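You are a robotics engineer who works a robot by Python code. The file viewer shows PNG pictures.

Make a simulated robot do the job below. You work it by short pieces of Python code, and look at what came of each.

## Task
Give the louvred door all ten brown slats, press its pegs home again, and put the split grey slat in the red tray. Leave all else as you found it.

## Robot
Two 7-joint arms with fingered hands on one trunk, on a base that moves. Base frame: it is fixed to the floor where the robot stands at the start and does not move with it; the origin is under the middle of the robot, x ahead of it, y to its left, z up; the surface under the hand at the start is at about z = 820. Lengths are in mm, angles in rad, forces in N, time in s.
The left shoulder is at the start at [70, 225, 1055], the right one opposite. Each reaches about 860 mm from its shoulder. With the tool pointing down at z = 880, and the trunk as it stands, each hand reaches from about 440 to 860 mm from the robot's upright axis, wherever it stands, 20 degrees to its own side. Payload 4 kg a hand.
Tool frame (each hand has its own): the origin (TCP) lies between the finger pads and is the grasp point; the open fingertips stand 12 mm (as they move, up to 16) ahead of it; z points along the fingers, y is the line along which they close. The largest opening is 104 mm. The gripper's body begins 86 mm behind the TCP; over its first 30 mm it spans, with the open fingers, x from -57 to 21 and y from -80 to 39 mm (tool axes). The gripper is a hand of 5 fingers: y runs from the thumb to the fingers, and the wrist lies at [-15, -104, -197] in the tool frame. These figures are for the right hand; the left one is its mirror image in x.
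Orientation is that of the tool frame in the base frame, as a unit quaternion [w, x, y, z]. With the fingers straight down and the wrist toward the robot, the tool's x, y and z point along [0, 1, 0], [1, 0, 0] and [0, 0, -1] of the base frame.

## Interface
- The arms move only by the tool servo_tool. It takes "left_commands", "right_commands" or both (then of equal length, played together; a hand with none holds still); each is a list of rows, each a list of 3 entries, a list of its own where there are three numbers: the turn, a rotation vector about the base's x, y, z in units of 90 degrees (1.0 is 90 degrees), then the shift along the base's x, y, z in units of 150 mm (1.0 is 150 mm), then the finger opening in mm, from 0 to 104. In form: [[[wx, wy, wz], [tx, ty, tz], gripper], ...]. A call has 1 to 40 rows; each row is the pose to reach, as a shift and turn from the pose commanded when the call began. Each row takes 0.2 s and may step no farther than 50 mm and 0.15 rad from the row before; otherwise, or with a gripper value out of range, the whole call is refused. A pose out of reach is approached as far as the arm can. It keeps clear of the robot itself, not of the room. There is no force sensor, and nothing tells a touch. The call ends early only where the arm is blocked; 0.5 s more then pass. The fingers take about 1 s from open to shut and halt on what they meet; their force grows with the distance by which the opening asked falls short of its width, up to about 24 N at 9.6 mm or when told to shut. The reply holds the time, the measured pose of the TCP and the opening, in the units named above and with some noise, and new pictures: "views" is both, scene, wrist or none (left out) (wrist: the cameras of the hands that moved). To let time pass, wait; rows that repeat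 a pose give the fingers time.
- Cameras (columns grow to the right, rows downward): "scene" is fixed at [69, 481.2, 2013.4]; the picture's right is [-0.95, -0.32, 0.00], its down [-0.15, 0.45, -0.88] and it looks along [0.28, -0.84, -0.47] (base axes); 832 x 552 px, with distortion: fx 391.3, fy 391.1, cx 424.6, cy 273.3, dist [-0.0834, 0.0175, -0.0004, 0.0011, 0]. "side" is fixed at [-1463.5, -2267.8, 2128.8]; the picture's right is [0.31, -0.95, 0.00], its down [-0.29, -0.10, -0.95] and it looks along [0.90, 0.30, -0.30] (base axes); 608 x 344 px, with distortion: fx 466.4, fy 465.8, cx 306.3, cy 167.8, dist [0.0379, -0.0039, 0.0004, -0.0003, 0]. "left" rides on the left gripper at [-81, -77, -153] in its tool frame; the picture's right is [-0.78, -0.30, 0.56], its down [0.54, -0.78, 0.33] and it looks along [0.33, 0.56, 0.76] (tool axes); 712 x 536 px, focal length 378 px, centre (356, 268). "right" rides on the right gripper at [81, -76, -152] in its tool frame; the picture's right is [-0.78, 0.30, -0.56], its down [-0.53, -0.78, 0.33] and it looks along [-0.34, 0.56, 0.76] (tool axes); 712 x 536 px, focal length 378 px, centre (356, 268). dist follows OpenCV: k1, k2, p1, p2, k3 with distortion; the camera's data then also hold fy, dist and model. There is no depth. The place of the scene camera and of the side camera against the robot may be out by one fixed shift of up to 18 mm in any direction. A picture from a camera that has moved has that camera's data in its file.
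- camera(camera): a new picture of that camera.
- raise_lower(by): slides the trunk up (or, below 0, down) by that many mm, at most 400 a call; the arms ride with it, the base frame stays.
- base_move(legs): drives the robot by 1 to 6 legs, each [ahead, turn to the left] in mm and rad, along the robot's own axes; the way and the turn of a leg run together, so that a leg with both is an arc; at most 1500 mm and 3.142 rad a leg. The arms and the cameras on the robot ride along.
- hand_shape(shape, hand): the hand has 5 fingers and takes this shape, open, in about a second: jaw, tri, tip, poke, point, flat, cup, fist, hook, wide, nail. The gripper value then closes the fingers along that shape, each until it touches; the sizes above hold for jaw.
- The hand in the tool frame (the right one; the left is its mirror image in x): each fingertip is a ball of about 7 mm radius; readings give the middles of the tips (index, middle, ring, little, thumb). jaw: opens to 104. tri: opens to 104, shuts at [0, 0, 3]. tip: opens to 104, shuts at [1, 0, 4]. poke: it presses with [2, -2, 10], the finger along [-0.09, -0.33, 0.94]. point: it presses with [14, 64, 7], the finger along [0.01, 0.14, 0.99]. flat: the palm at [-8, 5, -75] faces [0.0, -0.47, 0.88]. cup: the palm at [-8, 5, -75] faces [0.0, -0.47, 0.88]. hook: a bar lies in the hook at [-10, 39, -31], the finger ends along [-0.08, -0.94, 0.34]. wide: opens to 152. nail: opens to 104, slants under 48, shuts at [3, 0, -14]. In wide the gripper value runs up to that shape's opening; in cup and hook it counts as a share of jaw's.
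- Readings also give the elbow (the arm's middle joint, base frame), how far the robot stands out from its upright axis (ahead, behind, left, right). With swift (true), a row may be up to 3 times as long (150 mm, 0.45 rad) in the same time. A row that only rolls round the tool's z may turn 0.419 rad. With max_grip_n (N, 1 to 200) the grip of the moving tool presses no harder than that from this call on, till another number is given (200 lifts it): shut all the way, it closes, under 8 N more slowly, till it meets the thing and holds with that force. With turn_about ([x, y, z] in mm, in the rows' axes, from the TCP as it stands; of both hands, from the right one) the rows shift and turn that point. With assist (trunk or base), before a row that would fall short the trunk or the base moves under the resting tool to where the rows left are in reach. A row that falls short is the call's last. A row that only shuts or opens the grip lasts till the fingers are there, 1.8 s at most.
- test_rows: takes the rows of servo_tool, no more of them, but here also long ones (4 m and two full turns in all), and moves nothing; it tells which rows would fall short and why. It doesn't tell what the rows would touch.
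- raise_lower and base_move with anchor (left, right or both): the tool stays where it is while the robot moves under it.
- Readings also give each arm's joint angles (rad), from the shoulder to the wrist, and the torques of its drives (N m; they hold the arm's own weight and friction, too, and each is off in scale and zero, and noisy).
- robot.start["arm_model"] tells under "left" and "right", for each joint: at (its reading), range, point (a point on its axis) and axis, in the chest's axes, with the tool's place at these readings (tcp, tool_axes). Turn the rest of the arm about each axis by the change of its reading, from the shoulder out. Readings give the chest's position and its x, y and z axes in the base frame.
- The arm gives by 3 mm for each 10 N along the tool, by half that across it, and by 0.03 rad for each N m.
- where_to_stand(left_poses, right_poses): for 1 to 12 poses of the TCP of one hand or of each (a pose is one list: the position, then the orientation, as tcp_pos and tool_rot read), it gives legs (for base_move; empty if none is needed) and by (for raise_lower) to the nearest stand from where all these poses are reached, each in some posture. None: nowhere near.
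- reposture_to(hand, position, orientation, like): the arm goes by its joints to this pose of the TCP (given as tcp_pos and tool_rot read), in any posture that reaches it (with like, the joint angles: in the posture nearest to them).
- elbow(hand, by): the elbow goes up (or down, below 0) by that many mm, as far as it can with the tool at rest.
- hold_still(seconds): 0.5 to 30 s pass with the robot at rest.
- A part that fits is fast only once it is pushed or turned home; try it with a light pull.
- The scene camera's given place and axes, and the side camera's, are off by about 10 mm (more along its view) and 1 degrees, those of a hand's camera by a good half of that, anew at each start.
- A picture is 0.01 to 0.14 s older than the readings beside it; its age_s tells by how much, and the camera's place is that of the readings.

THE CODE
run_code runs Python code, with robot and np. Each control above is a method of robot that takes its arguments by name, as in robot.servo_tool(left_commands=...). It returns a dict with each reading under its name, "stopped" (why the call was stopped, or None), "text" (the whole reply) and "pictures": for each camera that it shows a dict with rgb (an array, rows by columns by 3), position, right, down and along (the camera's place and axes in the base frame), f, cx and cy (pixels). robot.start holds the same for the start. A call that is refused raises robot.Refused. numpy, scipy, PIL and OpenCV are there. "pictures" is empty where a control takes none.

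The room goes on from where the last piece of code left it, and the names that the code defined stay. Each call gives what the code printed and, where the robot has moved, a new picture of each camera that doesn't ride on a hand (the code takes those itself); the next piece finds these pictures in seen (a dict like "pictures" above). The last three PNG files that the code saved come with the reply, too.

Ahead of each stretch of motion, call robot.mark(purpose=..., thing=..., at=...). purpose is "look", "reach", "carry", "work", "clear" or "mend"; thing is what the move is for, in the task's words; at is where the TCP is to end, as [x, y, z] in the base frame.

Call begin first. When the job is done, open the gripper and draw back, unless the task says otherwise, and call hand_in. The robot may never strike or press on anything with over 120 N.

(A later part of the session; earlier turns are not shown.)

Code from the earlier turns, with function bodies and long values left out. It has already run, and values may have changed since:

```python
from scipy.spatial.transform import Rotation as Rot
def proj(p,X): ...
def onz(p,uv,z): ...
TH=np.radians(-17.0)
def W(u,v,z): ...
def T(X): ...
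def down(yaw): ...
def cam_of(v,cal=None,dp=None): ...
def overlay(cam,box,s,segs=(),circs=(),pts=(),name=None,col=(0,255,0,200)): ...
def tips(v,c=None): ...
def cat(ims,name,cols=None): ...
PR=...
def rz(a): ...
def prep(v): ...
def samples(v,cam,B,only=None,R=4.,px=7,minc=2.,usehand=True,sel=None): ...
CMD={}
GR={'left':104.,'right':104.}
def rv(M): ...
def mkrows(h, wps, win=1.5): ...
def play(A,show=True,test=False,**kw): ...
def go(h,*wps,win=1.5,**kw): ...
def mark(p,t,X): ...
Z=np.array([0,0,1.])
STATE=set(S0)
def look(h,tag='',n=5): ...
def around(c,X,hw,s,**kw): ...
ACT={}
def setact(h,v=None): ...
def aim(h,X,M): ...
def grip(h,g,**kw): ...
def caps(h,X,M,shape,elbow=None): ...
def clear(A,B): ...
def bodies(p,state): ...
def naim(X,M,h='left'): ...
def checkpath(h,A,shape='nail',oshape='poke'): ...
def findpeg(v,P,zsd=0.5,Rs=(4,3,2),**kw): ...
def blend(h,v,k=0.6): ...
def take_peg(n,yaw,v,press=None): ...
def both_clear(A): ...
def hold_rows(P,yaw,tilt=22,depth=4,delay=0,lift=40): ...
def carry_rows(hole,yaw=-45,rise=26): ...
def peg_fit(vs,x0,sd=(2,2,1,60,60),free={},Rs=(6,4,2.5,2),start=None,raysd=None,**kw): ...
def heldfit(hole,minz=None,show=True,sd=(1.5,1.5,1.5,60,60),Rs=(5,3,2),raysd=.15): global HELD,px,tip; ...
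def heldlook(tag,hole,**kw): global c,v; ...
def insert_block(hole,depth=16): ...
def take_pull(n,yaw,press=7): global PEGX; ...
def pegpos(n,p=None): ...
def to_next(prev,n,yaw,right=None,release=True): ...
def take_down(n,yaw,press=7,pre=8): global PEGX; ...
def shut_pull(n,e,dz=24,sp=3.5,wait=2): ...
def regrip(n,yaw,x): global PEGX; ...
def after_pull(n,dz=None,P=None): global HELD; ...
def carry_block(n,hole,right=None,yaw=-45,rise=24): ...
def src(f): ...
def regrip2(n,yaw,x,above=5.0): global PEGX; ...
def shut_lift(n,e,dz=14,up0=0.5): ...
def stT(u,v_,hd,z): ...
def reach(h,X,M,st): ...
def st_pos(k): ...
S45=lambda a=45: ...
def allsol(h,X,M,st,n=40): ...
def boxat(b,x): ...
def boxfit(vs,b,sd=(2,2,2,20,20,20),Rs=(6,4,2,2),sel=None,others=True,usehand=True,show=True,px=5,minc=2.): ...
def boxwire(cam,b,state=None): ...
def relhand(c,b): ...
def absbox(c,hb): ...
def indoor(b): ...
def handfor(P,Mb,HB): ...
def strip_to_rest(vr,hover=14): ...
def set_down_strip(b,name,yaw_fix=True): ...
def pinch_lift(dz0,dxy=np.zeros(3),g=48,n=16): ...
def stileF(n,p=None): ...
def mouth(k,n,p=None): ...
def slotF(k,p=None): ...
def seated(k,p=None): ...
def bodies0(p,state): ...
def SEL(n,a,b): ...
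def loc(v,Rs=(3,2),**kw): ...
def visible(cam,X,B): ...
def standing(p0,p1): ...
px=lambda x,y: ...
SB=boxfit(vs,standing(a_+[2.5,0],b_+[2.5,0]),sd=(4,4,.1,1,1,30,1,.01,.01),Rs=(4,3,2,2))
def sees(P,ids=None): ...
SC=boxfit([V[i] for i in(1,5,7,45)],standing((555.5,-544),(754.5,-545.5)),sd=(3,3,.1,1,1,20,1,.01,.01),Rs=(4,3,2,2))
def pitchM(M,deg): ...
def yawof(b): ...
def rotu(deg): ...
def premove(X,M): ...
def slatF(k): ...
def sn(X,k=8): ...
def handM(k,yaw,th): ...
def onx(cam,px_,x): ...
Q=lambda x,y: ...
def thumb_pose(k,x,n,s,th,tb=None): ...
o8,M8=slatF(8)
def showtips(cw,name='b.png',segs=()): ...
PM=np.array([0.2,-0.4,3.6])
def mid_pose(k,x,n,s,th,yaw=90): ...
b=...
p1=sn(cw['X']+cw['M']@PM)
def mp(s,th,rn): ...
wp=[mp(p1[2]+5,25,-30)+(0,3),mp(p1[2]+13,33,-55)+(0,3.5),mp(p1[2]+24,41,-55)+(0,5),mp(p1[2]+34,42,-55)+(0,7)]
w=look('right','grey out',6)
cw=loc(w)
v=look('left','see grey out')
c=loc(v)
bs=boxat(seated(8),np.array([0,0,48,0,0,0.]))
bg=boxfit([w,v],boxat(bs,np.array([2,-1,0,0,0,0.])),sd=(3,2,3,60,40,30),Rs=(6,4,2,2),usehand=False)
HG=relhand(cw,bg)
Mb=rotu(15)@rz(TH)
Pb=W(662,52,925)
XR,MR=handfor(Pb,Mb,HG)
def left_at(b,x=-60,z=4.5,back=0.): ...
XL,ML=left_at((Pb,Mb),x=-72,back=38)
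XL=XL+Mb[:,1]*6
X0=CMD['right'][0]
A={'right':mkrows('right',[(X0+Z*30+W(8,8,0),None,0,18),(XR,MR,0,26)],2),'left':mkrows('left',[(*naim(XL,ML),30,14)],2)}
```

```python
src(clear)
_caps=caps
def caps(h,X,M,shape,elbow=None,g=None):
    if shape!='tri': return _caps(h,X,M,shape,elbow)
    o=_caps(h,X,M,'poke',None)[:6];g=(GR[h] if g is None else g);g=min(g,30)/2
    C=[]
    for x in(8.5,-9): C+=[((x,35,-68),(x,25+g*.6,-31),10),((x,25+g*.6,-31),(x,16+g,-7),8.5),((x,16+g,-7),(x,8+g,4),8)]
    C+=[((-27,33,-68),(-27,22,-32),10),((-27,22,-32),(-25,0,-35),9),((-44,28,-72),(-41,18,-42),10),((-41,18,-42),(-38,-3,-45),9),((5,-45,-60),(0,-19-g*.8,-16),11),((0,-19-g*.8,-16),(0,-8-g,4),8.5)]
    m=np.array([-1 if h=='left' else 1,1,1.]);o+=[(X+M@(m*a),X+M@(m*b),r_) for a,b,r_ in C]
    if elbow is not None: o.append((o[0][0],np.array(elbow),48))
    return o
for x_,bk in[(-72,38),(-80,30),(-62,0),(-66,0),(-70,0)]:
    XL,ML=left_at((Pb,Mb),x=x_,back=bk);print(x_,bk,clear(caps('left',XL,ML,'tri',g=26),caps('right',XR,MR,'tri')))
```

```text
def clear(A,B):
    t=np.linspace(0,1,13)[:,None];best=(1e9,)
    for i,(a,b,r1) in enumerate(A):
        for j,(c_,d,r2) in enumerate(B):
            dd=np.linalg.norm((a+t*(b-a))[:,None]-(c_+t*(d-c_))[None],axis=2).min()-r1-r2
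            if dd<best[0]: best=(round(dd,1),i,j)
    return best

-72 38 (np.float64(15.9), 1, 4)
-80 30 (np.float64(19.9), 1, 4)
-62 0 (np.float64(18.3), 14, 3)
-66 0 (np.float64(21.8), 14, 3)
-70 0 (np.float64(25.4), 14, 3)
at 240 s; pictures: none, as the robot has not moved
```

```python
XL,ML=left_at((Pb,Mb),x=-76,back=35)
A={'right':mkrows('right',[(X0+Z*25+W(8,8,0),None,0,16),(XR,MR,0,24)],2),'left':mkrows('left',[(*naim(XL,ML),26,18)],2)}
print('clear',both_clear(A),len(A['left']),len(A['right']))
r=play(A,max_grip_n=12)
w=look('right','handover',6);cw=loc(w);v=look('left','handover');c=loc(v)
bg=boxfit([w,v],absbox(cw,HG),sd=(1,1,2,60,40,30),Rs=(6,4,2,2),usehand=False)
inb=lambda X,b:(X-b[0])@b[1]
print([inb(t[0],bg) for t in tips(v)])
cat([overlay(cw,(0,0,712,536),1.3,boxwire(cw,bg)),overlay(c,(0,0,712,536),1.3,boxwire(c,bg))],'b.png')
```

```text
clear 18.7 10 11
t 244.5 right n=11 at [666.9   51.43 936.5 ] err [-0.72  1.86  1.97] rot [-0.24 -5.03  1.39] gap 3.1 q [ 1.38 -0.03 -1.6   1.16  2.08 -0.78 -0.98]
t 244.5 left n=11 at [584.38  43.98 966.2 ] err [-0.47  1.48  0.72] rot [-0.05 -5.73  0.19] gap 25.1 q [ 0.95  1.12 -1.06  2.52  0.93 -1.32 -0.19]

116 right handover (647, 0.19) [-0.62  0.65  0.5   0.48 -0.18  1.17]

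117 left handover (1048, 0.23) [-1.28 -0.14  0.26  1.03  0.67  0.88]
boxfit [  0.08   0.35  -1.94 -48.88 -32.87   8.49] sd [0.66 0.09 0.19 5.3  3.17 1.62] [116, 50] med 0.28 in 0.77
[array([-81.47, -22.53,  36.17]), array([-65.29, -23.52,  44.03]), array([-78.21,   1.59, 105.36]), array([-72.94,   1.07, 116.97]), array([-72.84,  17.98,  42.93])]
at 245 s; pictures: scene, side, b.png
```

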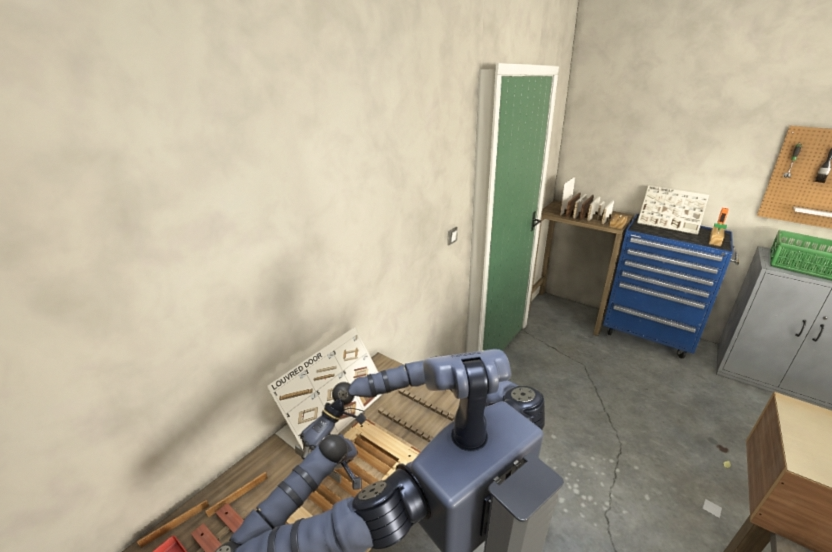

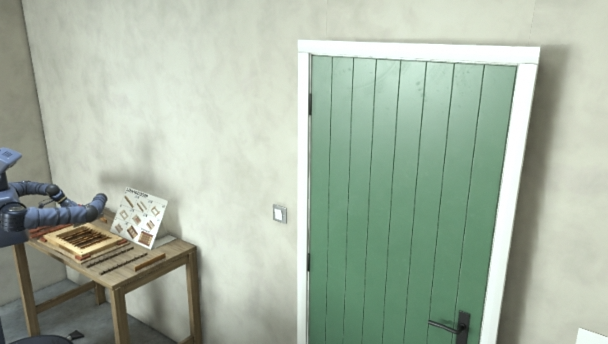

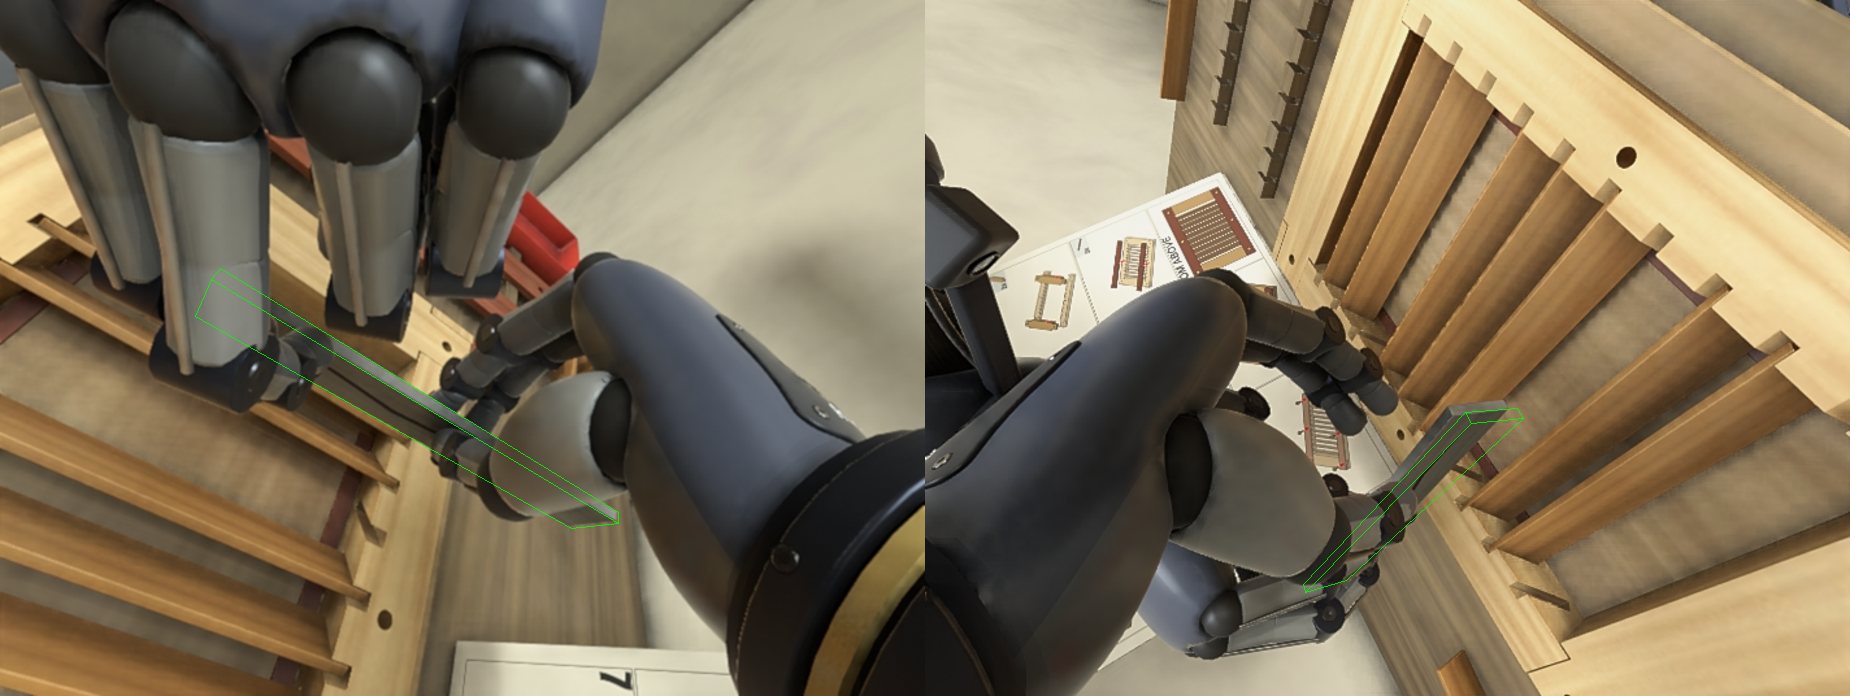

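```python
b0=absbox(cw,HG)
def multifit(vs,b0,starts,sd,Rs=(4,3,2,2),**kw):
    o=[]
    for x0 in starts:
        b=boxfit(vs,boxat(b0,np.array(x0,float)),sd=sd,Rs=Rs,show=False,**kw);sc=0
        for v_ in vs:
            cam=cam_of(v_);B=dict(bodies(PR,v_['state']));B['obj']=b
            S=samples(v_,cam,B,lambda n:n=='obj',2,px=4,usehand=kw.get('usehand',True),sel=kw.get('sel'))
            if S is not None and len(S['L']):
                r_=((proj(cam,b[0]+(S['L']*b[2])@b[1].T)-S['m'])*S['n']).sum(1);sc+=(np.exp(-(r_/0.7)**2)*S['w']).sum()
        o.append((sc,b))
    print([round(t[0]) for t in o]);return max(o,key=lambda t:t[0])[1]
bg=multifit([w,v],b0,[[0,0,0,0,a,0] for a in(-20,0,20,40)],(1,1,1,40,20,20),usehand=False)
print(relhand(cw,bg));print([inb(t[0],bg) for t in tips(v)])
cat([overlay(cw,(130,180,500,430),2.4,boxwire(cw,bg)),overlay(c,(300,270,500,470),3.5,boxwire(c,bg))],'b.png')
```

```text
[128, 120, 149, 64]
(array([ 6.57, -1.21,  8.67]), array([[-1.  ,  0.05, -0.06],
       [ 0.05,  1.  ,  0.04],
       [ 0.06,  0.04, -1.  ]]), array([99.  ,  2.56, 14.66]))
[array([-82.69, -18.98,  30.28]), array([-66.87, -20.31,  38.79]), array([-81.64,   5.42,  99.44]), array([-76.85,   4.84, 111.26]), array([-73.41,  21.36,  37.21])]
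at 245 s; pictures: b.png
```

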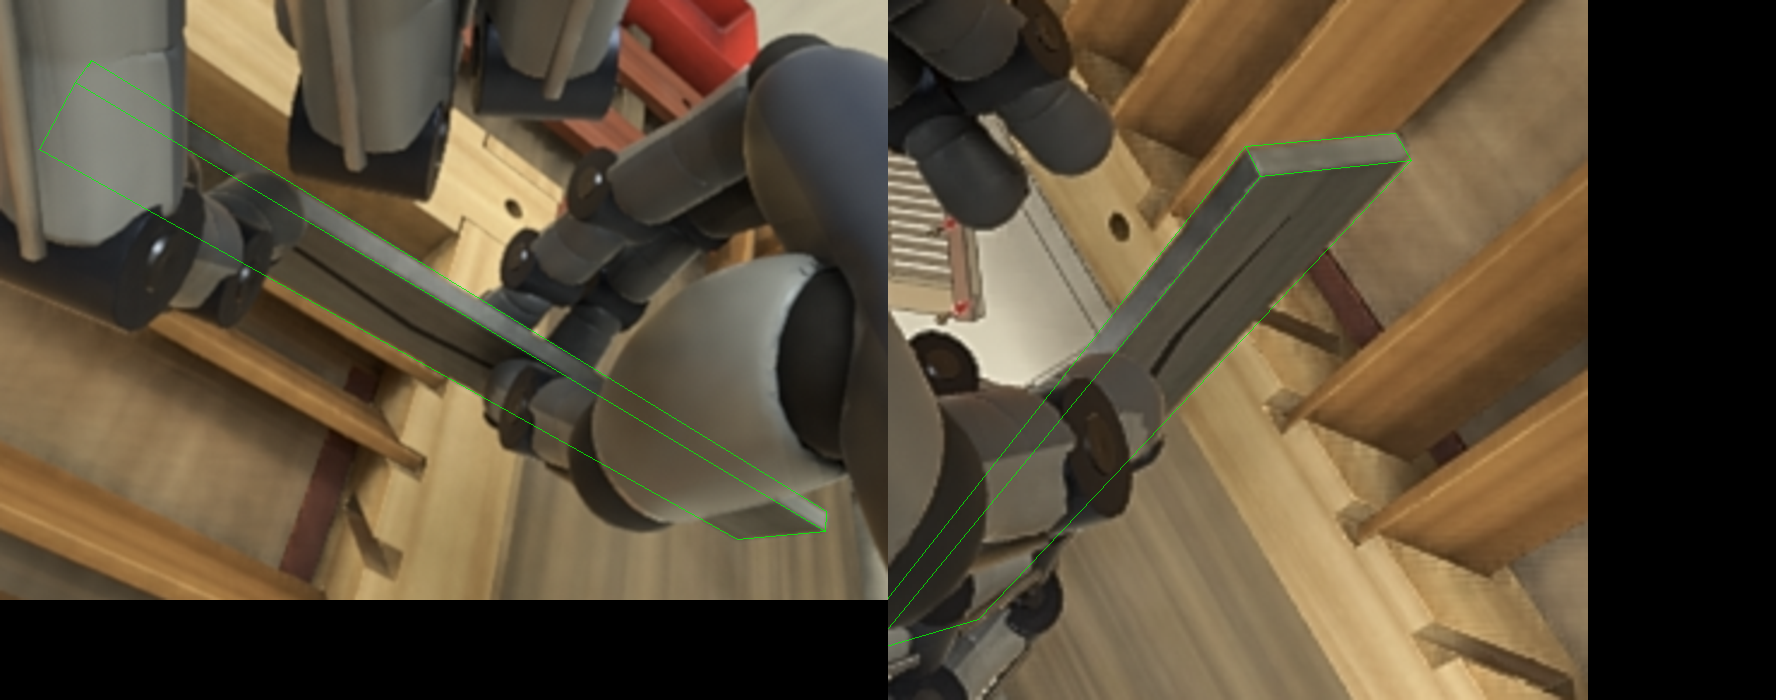

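```python
blend('left',v,0.8)
XL,ML=aim('left',*left_at(bg,x=-61,z=3.0));mark('reach','split grey slat',XL)
A={'left':mkrows('left',[(XL+bg[1][:,2]*14,ML,22,12),(XL,None,18,8)],1)};print(both_clear(A));r=play(A,test=True)
if 'every row' in r['text']:
    play(A);v=look('left','round grey',3);c=loc(v);tp=[inb(t[0],bg) for t in tips(v)];print(tp)
    if abs(tp[4][2]-3)<4 and tp[4][1]>9 and tp[0][1]<-9:
        r=play({'left':np.zeros((2,7))},max_grip_n=14);print(r['left_fingertips'])
        v=look('left','hold grey',3);c=loc(v);w=look('right','both hold',3);cw=loc(w)
    cat([overlay(cw,(130,180,500,430),2.4,boxwire(cw,bg)),overlay(c,(280,250,480,450),3.5,boxwire(c,bg))],'b.png')
```

```text
19.4
5 rows: every row is in reach
left fingertips at the last pose, as now bent (base frame): [[576.0, -141.0, 922.0], [590.0, -147.0, 931.0], [578.0, -130.0, 994.0], [584.0, -133.0, 1006.0], [593.0, -106.0, 936.0]]
t 246.0 left n=5 at [596.79  53.31 935.  ] err [-1.14  3.28  1.83] rot [ 0.49 -5.    0.31] gap 17.2 q [ 0.84  1.18 -1.08  2.48  0.81 -1.17 -0.19]

118 left round grey (920, 0.22) [-0.57 -0.52 -0.22 -0.16 -0.    1.42]
[array([-69.68, -13.59,  -1.83]), array([-53.8 , -13.59,   6.67]), array([-69.17,   9.79,  66.54]), array([-64.34,   9.88,  78.35]), array([-62.79,  18.31,   3.44])]
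t 247.7 left n=2 at [596.79  53.31 934.7 ] err [-1.14  3.28  1.53] rot [ 0.96 -4.71 -1.59] gap 1.2 q [ 0.84  1.19 -1.09  2.48  0.81 -1.17 -0.19]
[[-7.5, 6.0, 4.1], [9.1, 5.9, 4.6], [23.6, -7.0, -61.4], [36.4, -7.1, -66.6], [-0.1, -9.5, 3.1]]

119 left hold grey (969, 0.22) [-1.13 -0.47  0.01 -0.07 -0.13  1.29]

120 right both hold (677, 0.19) [-0.56  0.65  0.39  0.33 -0.18  1.23]
at 248 s; pictures: scene, side, b.png
```

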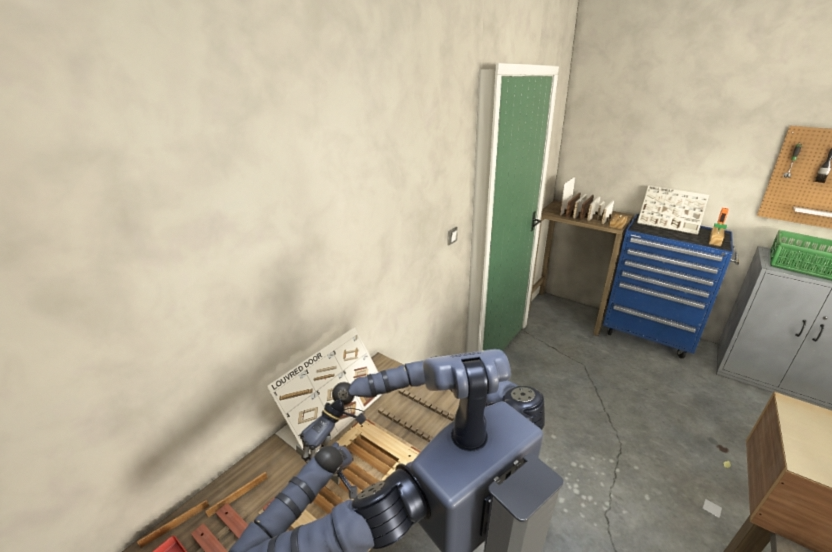

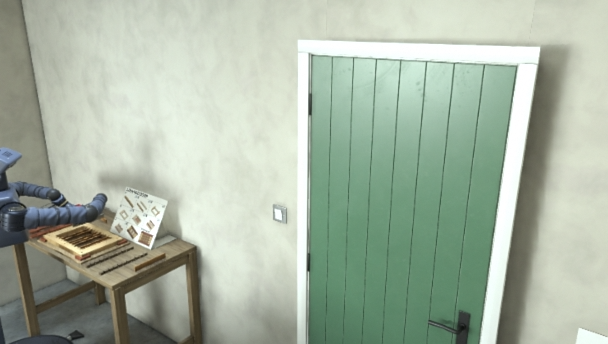

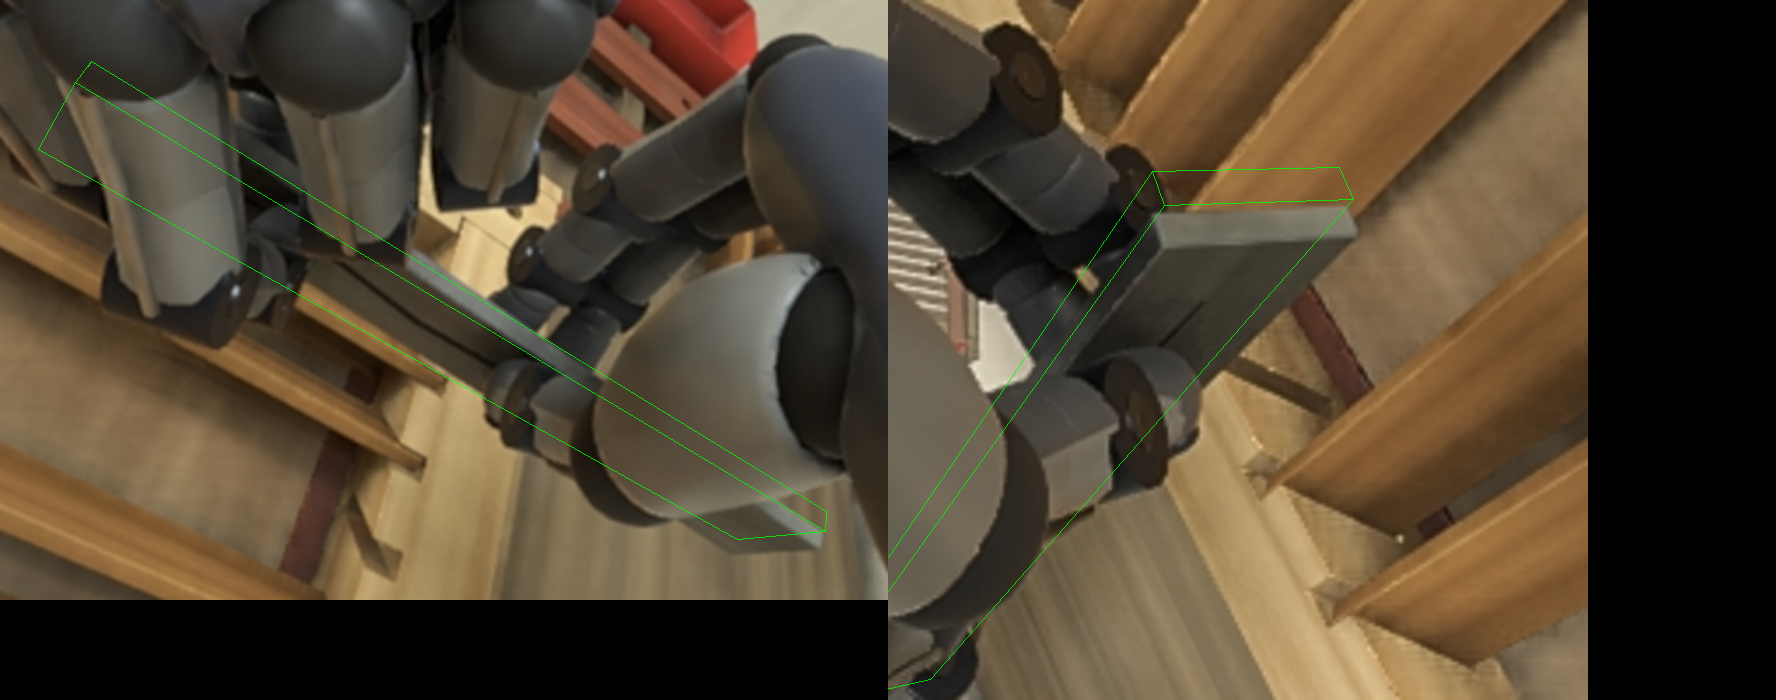

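```python
mark('carry','split grey slat',W(670,486,842))
grip('right',26)
v=look('left','grey in left',3);c=loc(v);w=look('right','let go',3);cw=loc(w)
bg=multifit([w,v],bg,[[0,0,0,0,a,z_] for a in(-15,15) for z_ in(-50,-25)],(2,3,2,60,30,30),Rs=(6,4,2,2),usehand=False);HG=relhand(c,bg);print(HG)
cat([overlay(cw,(130,180,500,430),2.4,boxwire(cw,bg)),overlay(c,(280,250,480,450),3.5,boxwire(c,bg))],'b.png')
PT=W(731,486,0)
XL,ML=handfor(PT+Z*895,rz(TH),HG);XL,ML=naim(XL,ML);XL0=CMD['left'][0];XR0,MR0=CMD['right']
def slat_pick_pose(b,yaw0,dx=0.,depth=4.5,zb=3.6):
    a=np.arctan2(*T(b[1][:,0])[1::-1]);yaw=np.degrees(a)-90
    M=down(yaw);return b[0]+b[1]@np.array([dx,0,b[2][2]-depth])-M@np.array([0,0,zb]),M
XC,MC=slat_pick_pose(SC,-90);print(T(XC),T(MC[:,1]))
AL=mkrows('left',[(XL0*0.7+XL*0.3+Z*28,None,0,26),(XL+Z*15,ML,0,36),(XL,None,0,15)],2);AL=np.vstack([np.zeros((3,7)),AL])
AR=mkrows('right',[(XR0-MR0[:,2]*32+W(6,0,0),None,26,16),(W(640,-230,985),down(0),26),(XC+Z*62,MC,26),(XC+Z*32,None,24,16)],2)
A={'left':AL,'right':AR};print(both_clear(A),len(AL),len(AR));r=play(A,test=True)
```

```text
t 249.4 right n=1 at [666.84  51.31 936.5 ] err [-0.78  1.74  1.97] rot [ 1.72 -4.76  1.47] gap 26.5 q [ 1.38 -0.03 -1.6   1.16  2.08 -0.78 -0.99]

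121 left grey in left (967, 0.23) [-1.07 -0.4  -0.06  0.16 -0.14  1.19]

122 right let go (676, 0.18) [-0.62  0.59  0.43  0.36 -0.14  1.26]
[54, 65, 63, 56]
(array([53.11,  1.75, 39.06]), array([[ 0.87,  0.02,  0.5 ],
       [ 0.02, -1.  ,  0.02],
       [ 0.5 , -0.01, -0.87]]), array([99.  ,  2.56, 14.66]))
[ 654.73 -544.42  848.36] [-0.01 -1.    0.  ]
20.3 20 30
30 rows: every row is in reach
left fingertips at the last pose, as now bent (base frame): [[773.0, 269.0, 895.0], [787.0, 265.0, 904.0], [770.0, 282.0, 972.0], [778.0, 282.0, 982.0], [783.0, 282.0, 900.0]]
right fingertips at the last pose, as now bent (base frame): [[468.0, -732.0, 878.0], [451.0, -727.0, 878.0], [444.0, -697.0, 938.0], [433.0, -692.0, 945.0], [471.0, -692.0, 879.0]]
at 249 s; pictures: scene, side, b.png
```

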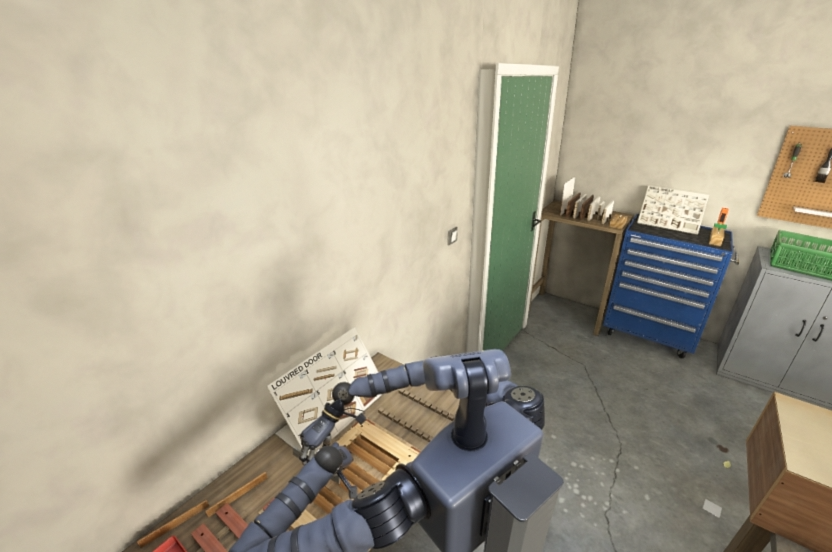

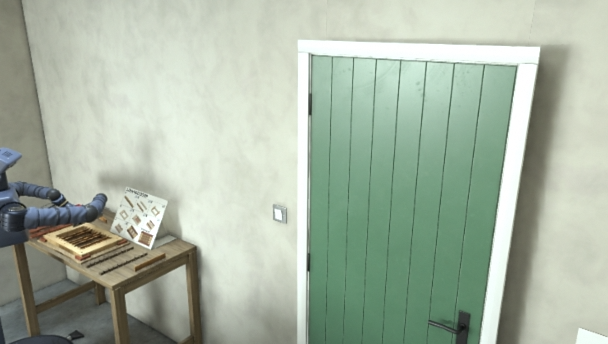

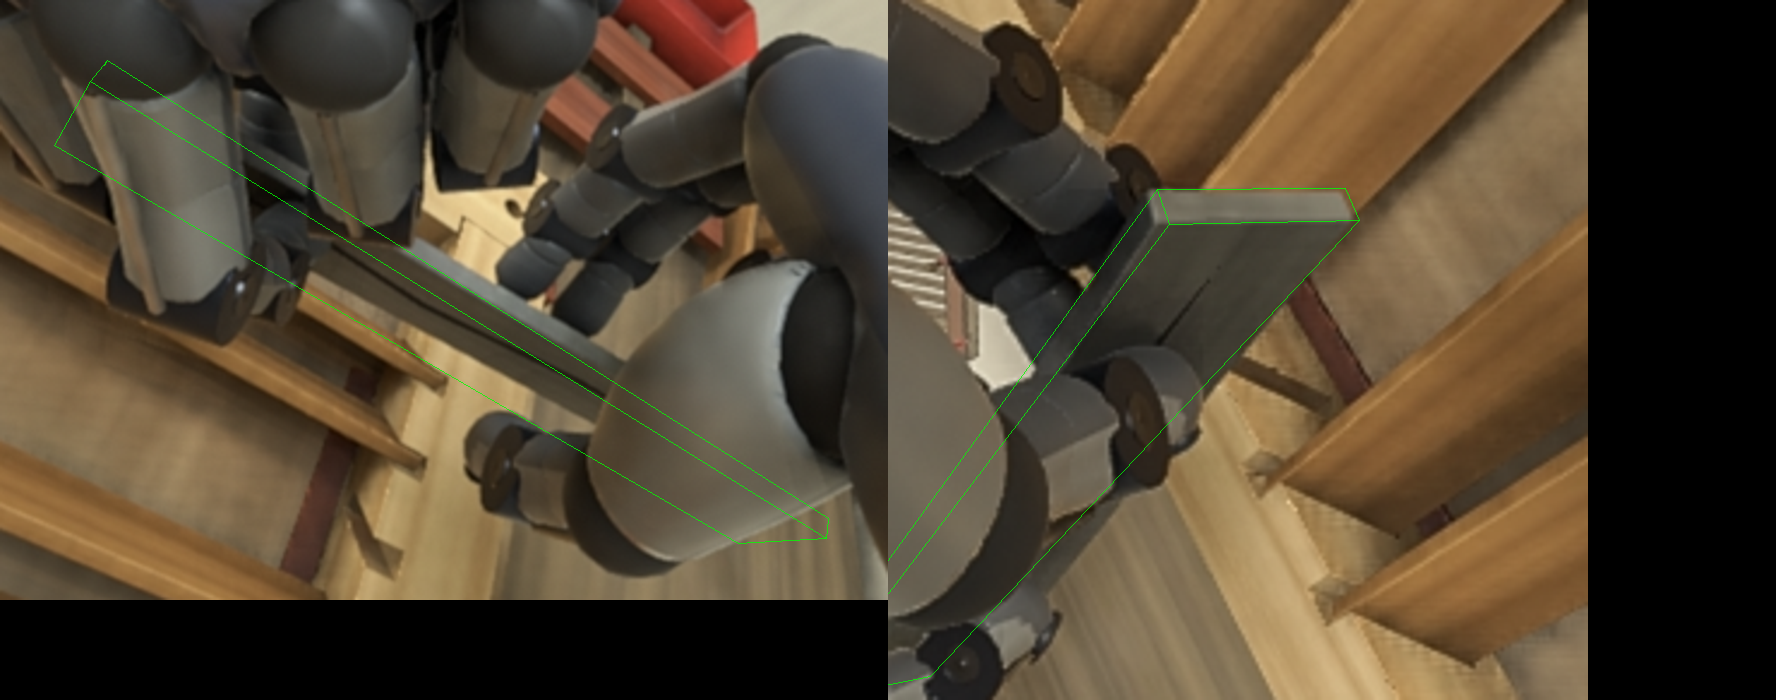

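```python
bg=multifit([w,v],bg,[[0,99*z_/1000,0,0,a,z_] for a in(-20,0,20) for z_ in(40,60,80)],(2,3,2,60,30,30),Rs=(5,4,2,2),usehand=False);HG=relhand(c,bg);print(HG)
cat([overlay(cw,(130,180,500,430),2.4,boxwire(cw,bg)),overlay(c,(280,250,480,450),3.5,boxwire(c,bg))],'a.png')
XL,ML=handfor(PT+Z*900,rz(TH),HG);XL,ML=naim(XL,ML)
AL=mkrows('left',[(XL0*0.7+XL*0.3+Z*28,None,0,26),(XL+Z*15,ML,0,36),(XL,None,0,15)],2);AL=np.vstack([np.zeros((3,7)),AL])
A={'left':AL,'right':AR};r=play(A,test=True)
if 'every row' in r['text']:
    play(A);v=look('left','over tray',4);c=loc(v);w=look('right','over C',6);cw=cam_of(w)
    cat([overlay(c,(0,0,712,536),1.3,boxwire(c,absbox(c,HG))),overlay(cw,(0,0,712,536),1.3,boxwire(cw,SC),tips(w))],'b.png')
```

```text
[129, 129, 110, 129, 128, 134, 128, 129, 134]
(array([51.67, -5.19, 39.71]), array([[ 0.84, -0.01,  0.54],
       [-0.05, -1.  ,  0.05],
       [ 0.54, -0.07, -0.84]]), array([99.  ,  2.56, 14.66]))
30 rows: every row is in reach
left fingertips at the last pose, as now bent (base frame): [[772.0, 267.0, 899.0], [786.0, 262.0, 908.0], [768.0, 283.0, 975.0], [776.0, 283.0, 985.0], [783.0, 279.0, 903.0]]
right fingertips at the last pose, as now bent (base frame): [[468.0, -732.0, 878.0], [451.0, -727.0, 878.0], [444.0, -697.0, 938.0], [433.0, -692.0, 945.0], [471.0, -692.0, 879.0]]
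t 255.7 left n=30 at [664.83 486.43 906.3 ] err [-1.68  0.59  1.01] rot [ 1.57 -0.1   3.87] gap 0.0 q [ 1.55  1.81 -2.    1.22  2.7  -1.15 -2.54]
t 255.7 right n=30 at [ 654.48 -544.44  881.2 ] err [-0.25 -0.02  0.84] rot [5.65 2.84 5.22] gap 23.7 q [ 1.64  0.58 -2.12  1.26  1.18 -1.38  2.09]

123 left over tray (331, 0.18) [-0.09 -0.84  0.26  0.19 -0.14 -1.  ]
at 256 s; pictures: scene, side, a.png, b.png
```

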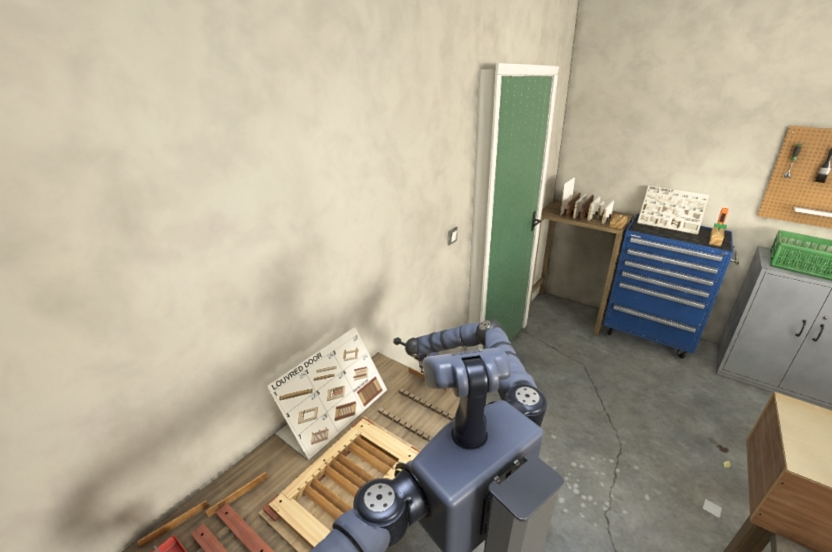

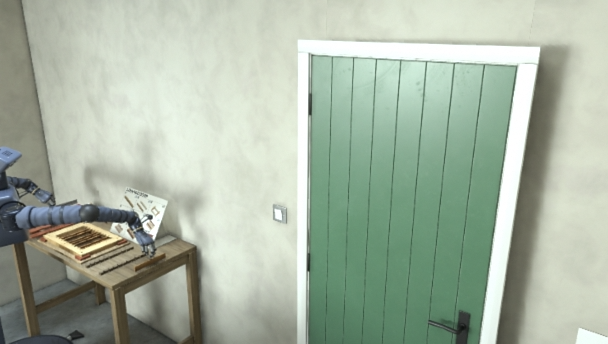

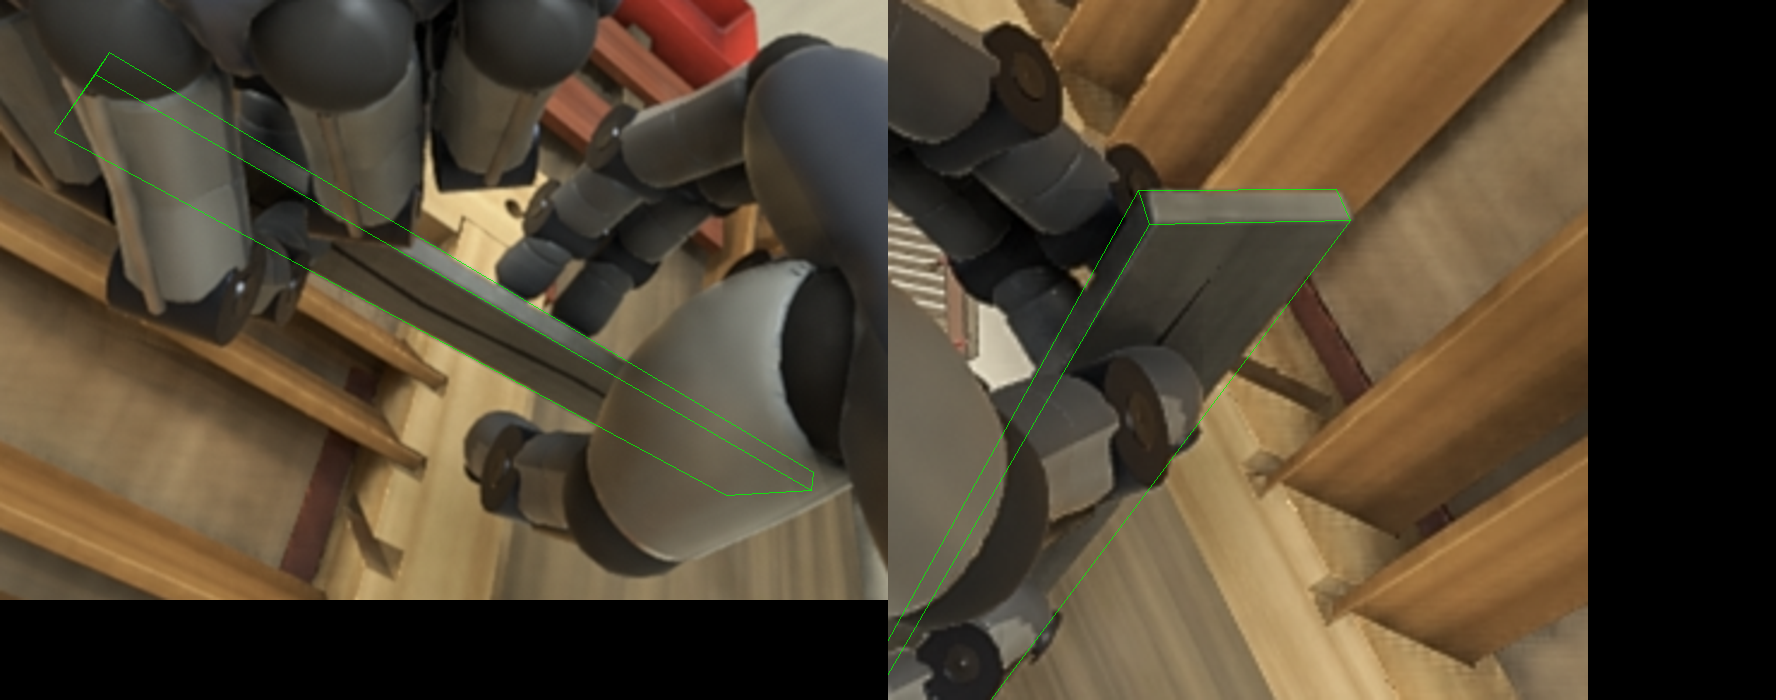

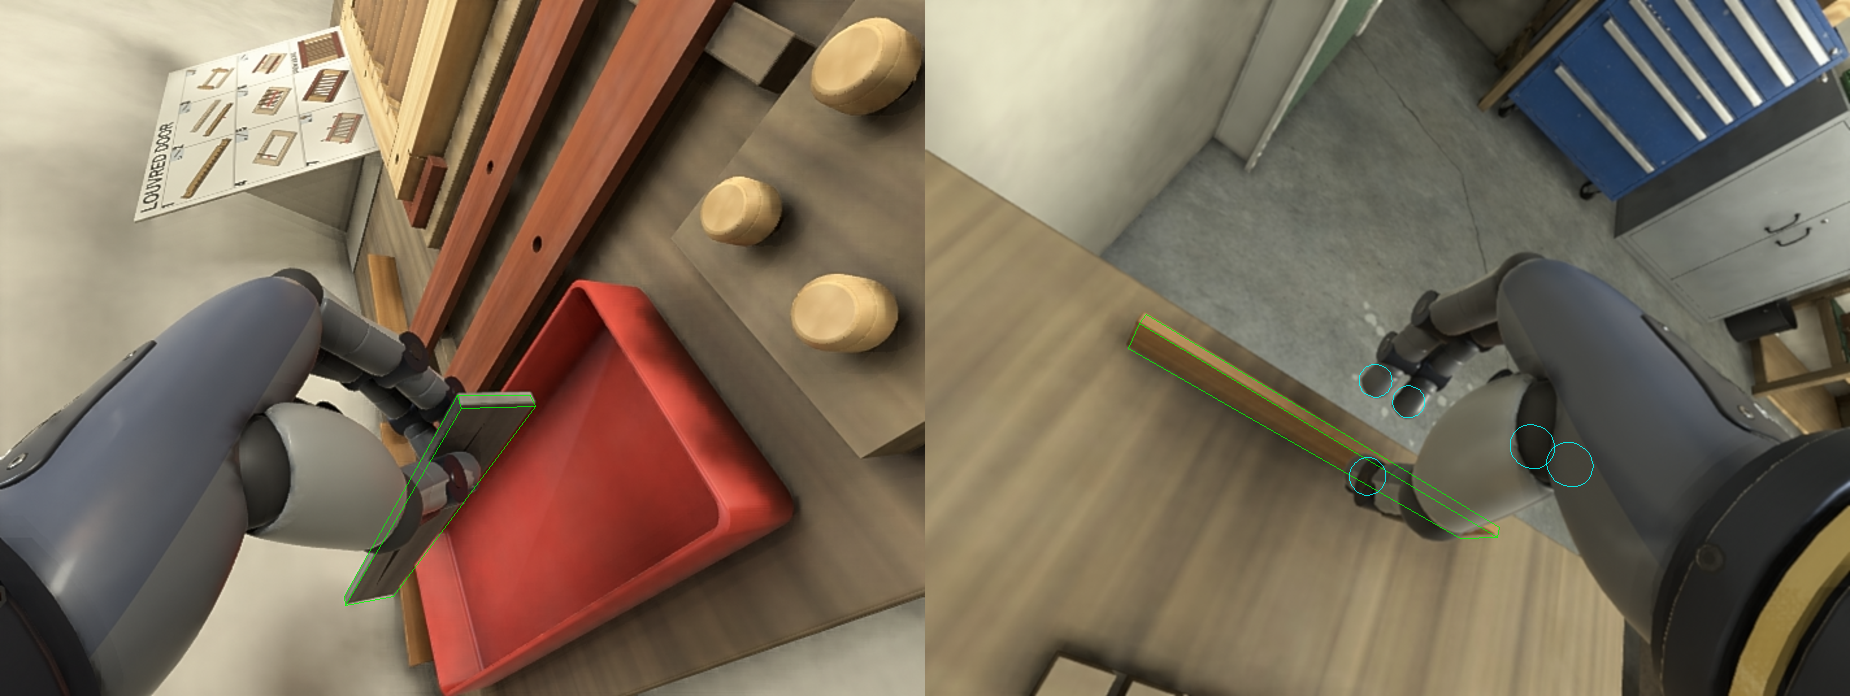

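```python
for z_ in(845,850,855):
    print(z_,[T(onz(c,np.array(q)/1.3,z_))[:2] for q in[(572,287),(718,532),(447,686)]])
print('floor',[T(onz(c,np.array(q)/1.3,823))[:2] for q in[(607,335),(483,668)]],'outer foot',[T(onz(c,np.array(q)/1.3,820.4))[:2] for q in[(640,290),(793,510)]])
bg=boxfit([v],absbox(c,HG),sd=(1,1,1,40,30,20),Rs=(4,2,2),usehand=False);HG=relhand(c,bg)
print('slat ends',T(bg[0]+bg[1]@(bg[2]*[-1,0,-1])),T(bg[0]+bg[1]@(bg[2]*[1,0,-1])),'camera',T(c['position']))
bc=boxfit([w],SC,sd=(1,2,.1,1,1,15),Rs=(4,2,2));print(T(bc[0]),[inb(t[0],bc) for t in tips(w)])
```

```text
845 [array([622.05, 429.69]), array([623.29, 544.07]), array([877.89, 537.78])]
850 [array([618.16, 434.78]), array([619.35, 545.14]), array([864.98, 539.06])]
855 [array([614.27, 439.88]), array([615.42, 546.2 ]), array([852.08, 540.35])]
floor [array([636.35, 444.79]), array([863.86, 535.11])] outer foot [array([610.21, 441.65]), array([612.68, 544.63])]
boxfit [ -0.36  -0.85  -0.2  -14.39  -0.11   0.92] sd [0.72 0.37 0.37 8.07 2.61 2.36] [106] med 0.16 in 0.92
slat ends [629.99 486.23 886.36] [827.99 486.79 886.04] camera [511.65 574.34 986.9 ]
boxfit [ 0.92 -0.4  -0.01 -0.15 -0.02  0.41] sd [0.33 0.1  0.1  0.99 1.   1.58] [134] med 0.21 in 0.93
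[ 655.65 -544.83  834.81] [array([  8.65, -17.92,  42.19]), array([ -9.95, -18.6 ,  41.77]), array([-25.92,   6.91, 102.36]), array([-36.9 ,   8.73, 108.62]), array([-2.23, 21.22, 44.13])]
at 256 s; pictures: none, as the robot has not moved
```

```python
SC=bc;setact('left',v);blend('left',v,0.7);setact('right',w)
ACT['right']=(0.7*ACT['right'][0],Rot.from_rotvec(0.7*rv(ACT['right'][1])).as_matrix())
Xa,Ma=aim('left',*handfor(W(740,491,824.3+14.66),rz(TH),HG))
XC,MC=aim('right',*slat_pick_pose(SC,-90,depth=5.0))
A={'left':mkrows('left',[(Xa+Z*42,Ma,0,16),(Xa+Z*8,None,0,16),(Xa,None,0,4)],1),'right':mkrows('right',[(XC+Z*14,MC,22,9),(XC,None,18,4)],1)}
r=play(A,test=True)
if 'every row' in r['text']:
    play(A);v=look('left','in tray',4);c=loc(v);w=look('right','at C',6);cw=cam_of(w)
    bg=boxfit([v],absbox(c,HG),sd=(1,1,1,40,30,20),Rs=(4,2,2),usehand=False)
    print('slat ends',T(bg[0]+bg[1]@(bg[2]*[-1,0,-1])),T(bg[0]+bg[1]@(bg[2]*[1,0,-1])))
    bc=boxfit([w],SC,sd=(1,2,.3,1,1,15),Rs=(4,2,2));print(T(bc[0]),[inb(t[0],bc) for t in tips(w)])
    cat([overlay(c,(200,150,650,536),2,boxwire(c,bg)),overlay(cw,(100,180,500,480),2.3,boxwire(cw,bc),tips(w))],'b.png')
```

```text
7 rows: every row is in reach
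left fingertips at the last pose, as now bent (base frame): [[783.0, 267.0, 837.0], [797.0, 264.0, 846.0], [779.0, 284.0, 913.0], [787.0, 284.0, 924.0], [794.0, 279.0, 842.0]]
right fingertips at the last pose, as now bent (base frame): [[469.0, -732.0, 845.0], [452.0, -727.0, 845.0], [445.0, -697.0, 905.0], [434.0, -693.0, 911.0], [472.0, -693.0, 846.0]]
t 257.5 left n=7 at [675.05 491.65 845.7 ] err [-1.95  1.01  2.08] rot [-2.79 -6.12  2.86] gap 0.2 q [ 1.9   1.69 -2.53  1.07  2.88 -1.1  -2.73]
t 257.5 right n=7 at [ 653.61 -543.66  850.7 ] err [-2.32  1.46  3.17] rot [-2.25  0.03 -1.68] gap 19.2 q [ 1.59  0.56 -2.14  1.22  1.16 -1.33  2.13]

125 left in tray (258, 0.17) [-0.71 -0.59 -0.14  0.66 -0.05  0.09]
boxfit [ 0.05 -0.13 -0.39  4.43  9.42 -2.34] sd [0.76 0.39 0.39 9.36 2.6  2.51] [98] med 0.13 in 0.87
slat ends [640.61 490.95 825.12] [838.6  490.81 823.75]
boxfit [ 0.15 -0.   -0.12 -0.16 -0.02 -1.49] sd [0.2  0.14 0.27 0.98 0.99 1.25] [147] med 0.19 in 0.97
[ 655.8  -544.83  834.68] [array([  7.01, -15.8 ,  10.68]), array([-10.99, -15.53,  11.74]), array([-26.82,   8.56,  69.62]), array([-37.73,   9.23,  77.4 ]), array([-1.57, 17.74, 12.03])]
at 258 s; pictures: scene, side, b.png
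```

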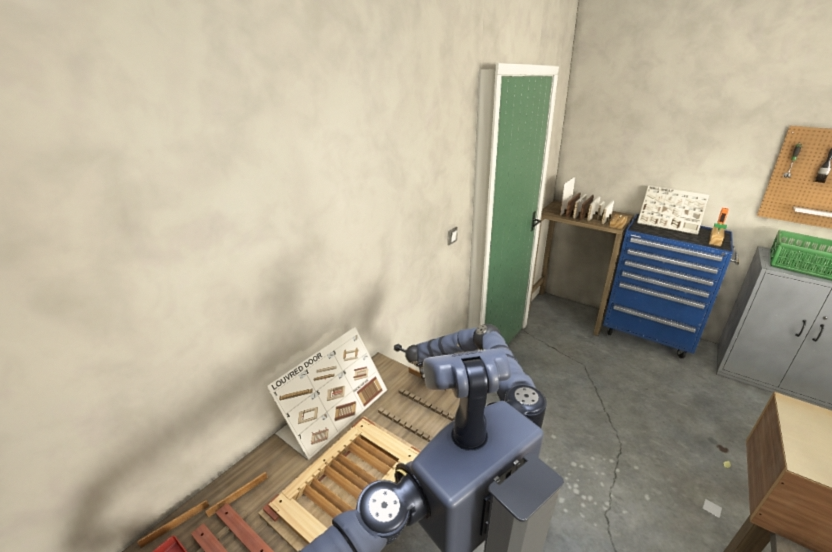

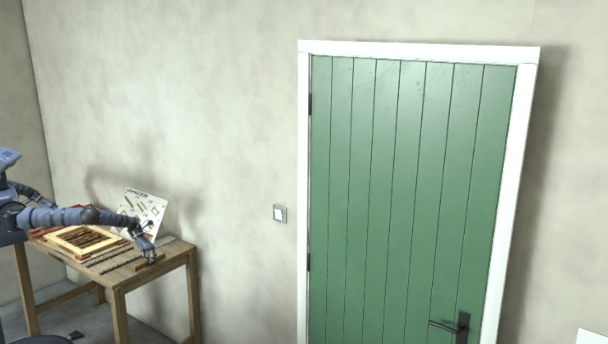

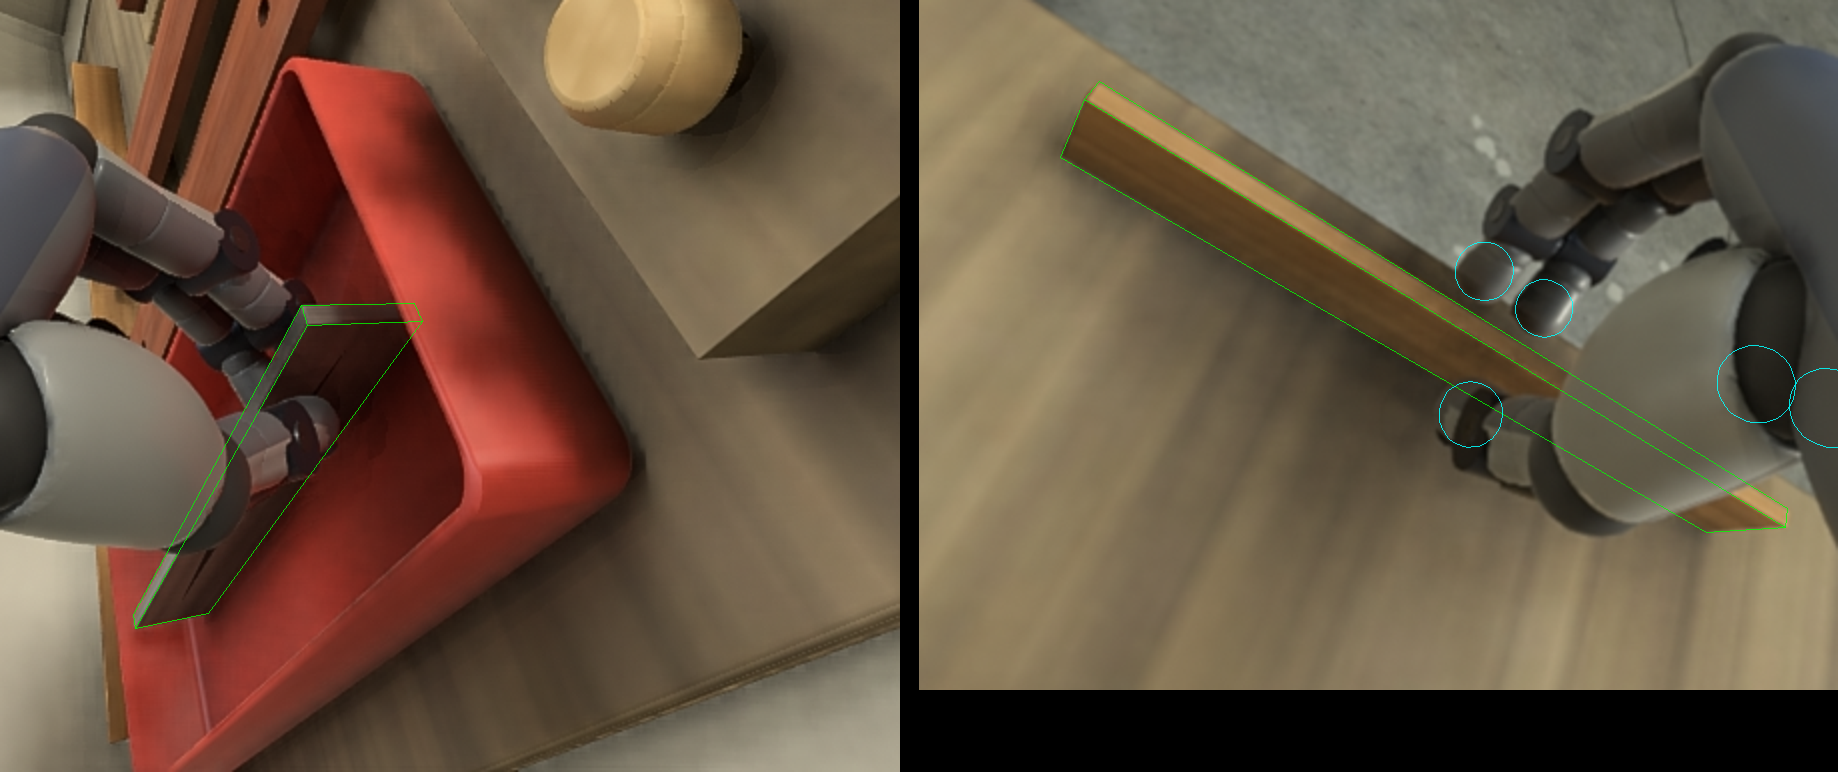

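```python
mark('clear','split grey slat',CMD['left'][0]+Z*50)
d=SC[1]@np.array([1.7,-1.5,-1.8])
A={'left':np.array([[0,0,0,0,0,-0.5,12],[0,0,0,0,0,-0.5,24.]]),'right':np.array([np.r_[0,0,0,d,16],np.r_[0,0,0,d,11]])}
play(A,show=False)
mark('carry','brown slat',st_pos(8))
play({'right':np.zeros((2,7))},max_grip_n=10)
def leanM(b,M,deg): return Rot.from_rotvec(b[1][:,0]*np.radians(deg)).as_matrix()@M
XB,MB=slat_pick_pose(SB,0,depth=5.);PB=XB+MB[:,2]*3.6;MB=leanM(SB,MB,-11);XB=PB-MB[:,2]*3.6;print(T(MB[:,2]))
XL0=CMD['left'][0];XR0=CMD['right'][0]
AL=mkrows('left',[(XL0+Z*52+W(-8,-3,0),None,24,16),(*naim(XB-MB[:,2]*55+Z*10,MB),24,30),(naim(XB-MB[:,2]*30,MB)[0],None,24,14)],2)
AR=mkrows('right',[(XR0+Z*25,None,0,8)],1)
A={'left':AL,'right':AR};r=play(A,test=True)
```

```text
t 261.0 right n=2 at [ 656.33 -546.07  846.  ] err [-1.28  0.57  0.27] rot [-2.25  0.03 -1.68] gap 3.1 q [ 1.58  0.55 -2.14  1.2   1.16 -1.33  2.12]
[ 0.19 -0.04 -0.98]
19 rows: every row is in reach
left fingertips at the last pose, as now bent (base frame): [[1002.0, 121.0, 877.0], [1010.0, 134.0, 877.0], [986.0, 167.0, 930.0], [990.0, 178.0, 937.0], [973.0, 146.0, 871.0]]
right fingertips at the last pose, as now bent (base frame): [[473.0, -724.0, 870.0], [457.0, -717.0, 870.0], [446.0, -699.0, 935.0], [436.0, -695.0, 941.0], [470.0, -706.0, 870.0]]
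at 261 s; pictures: scene, side
```

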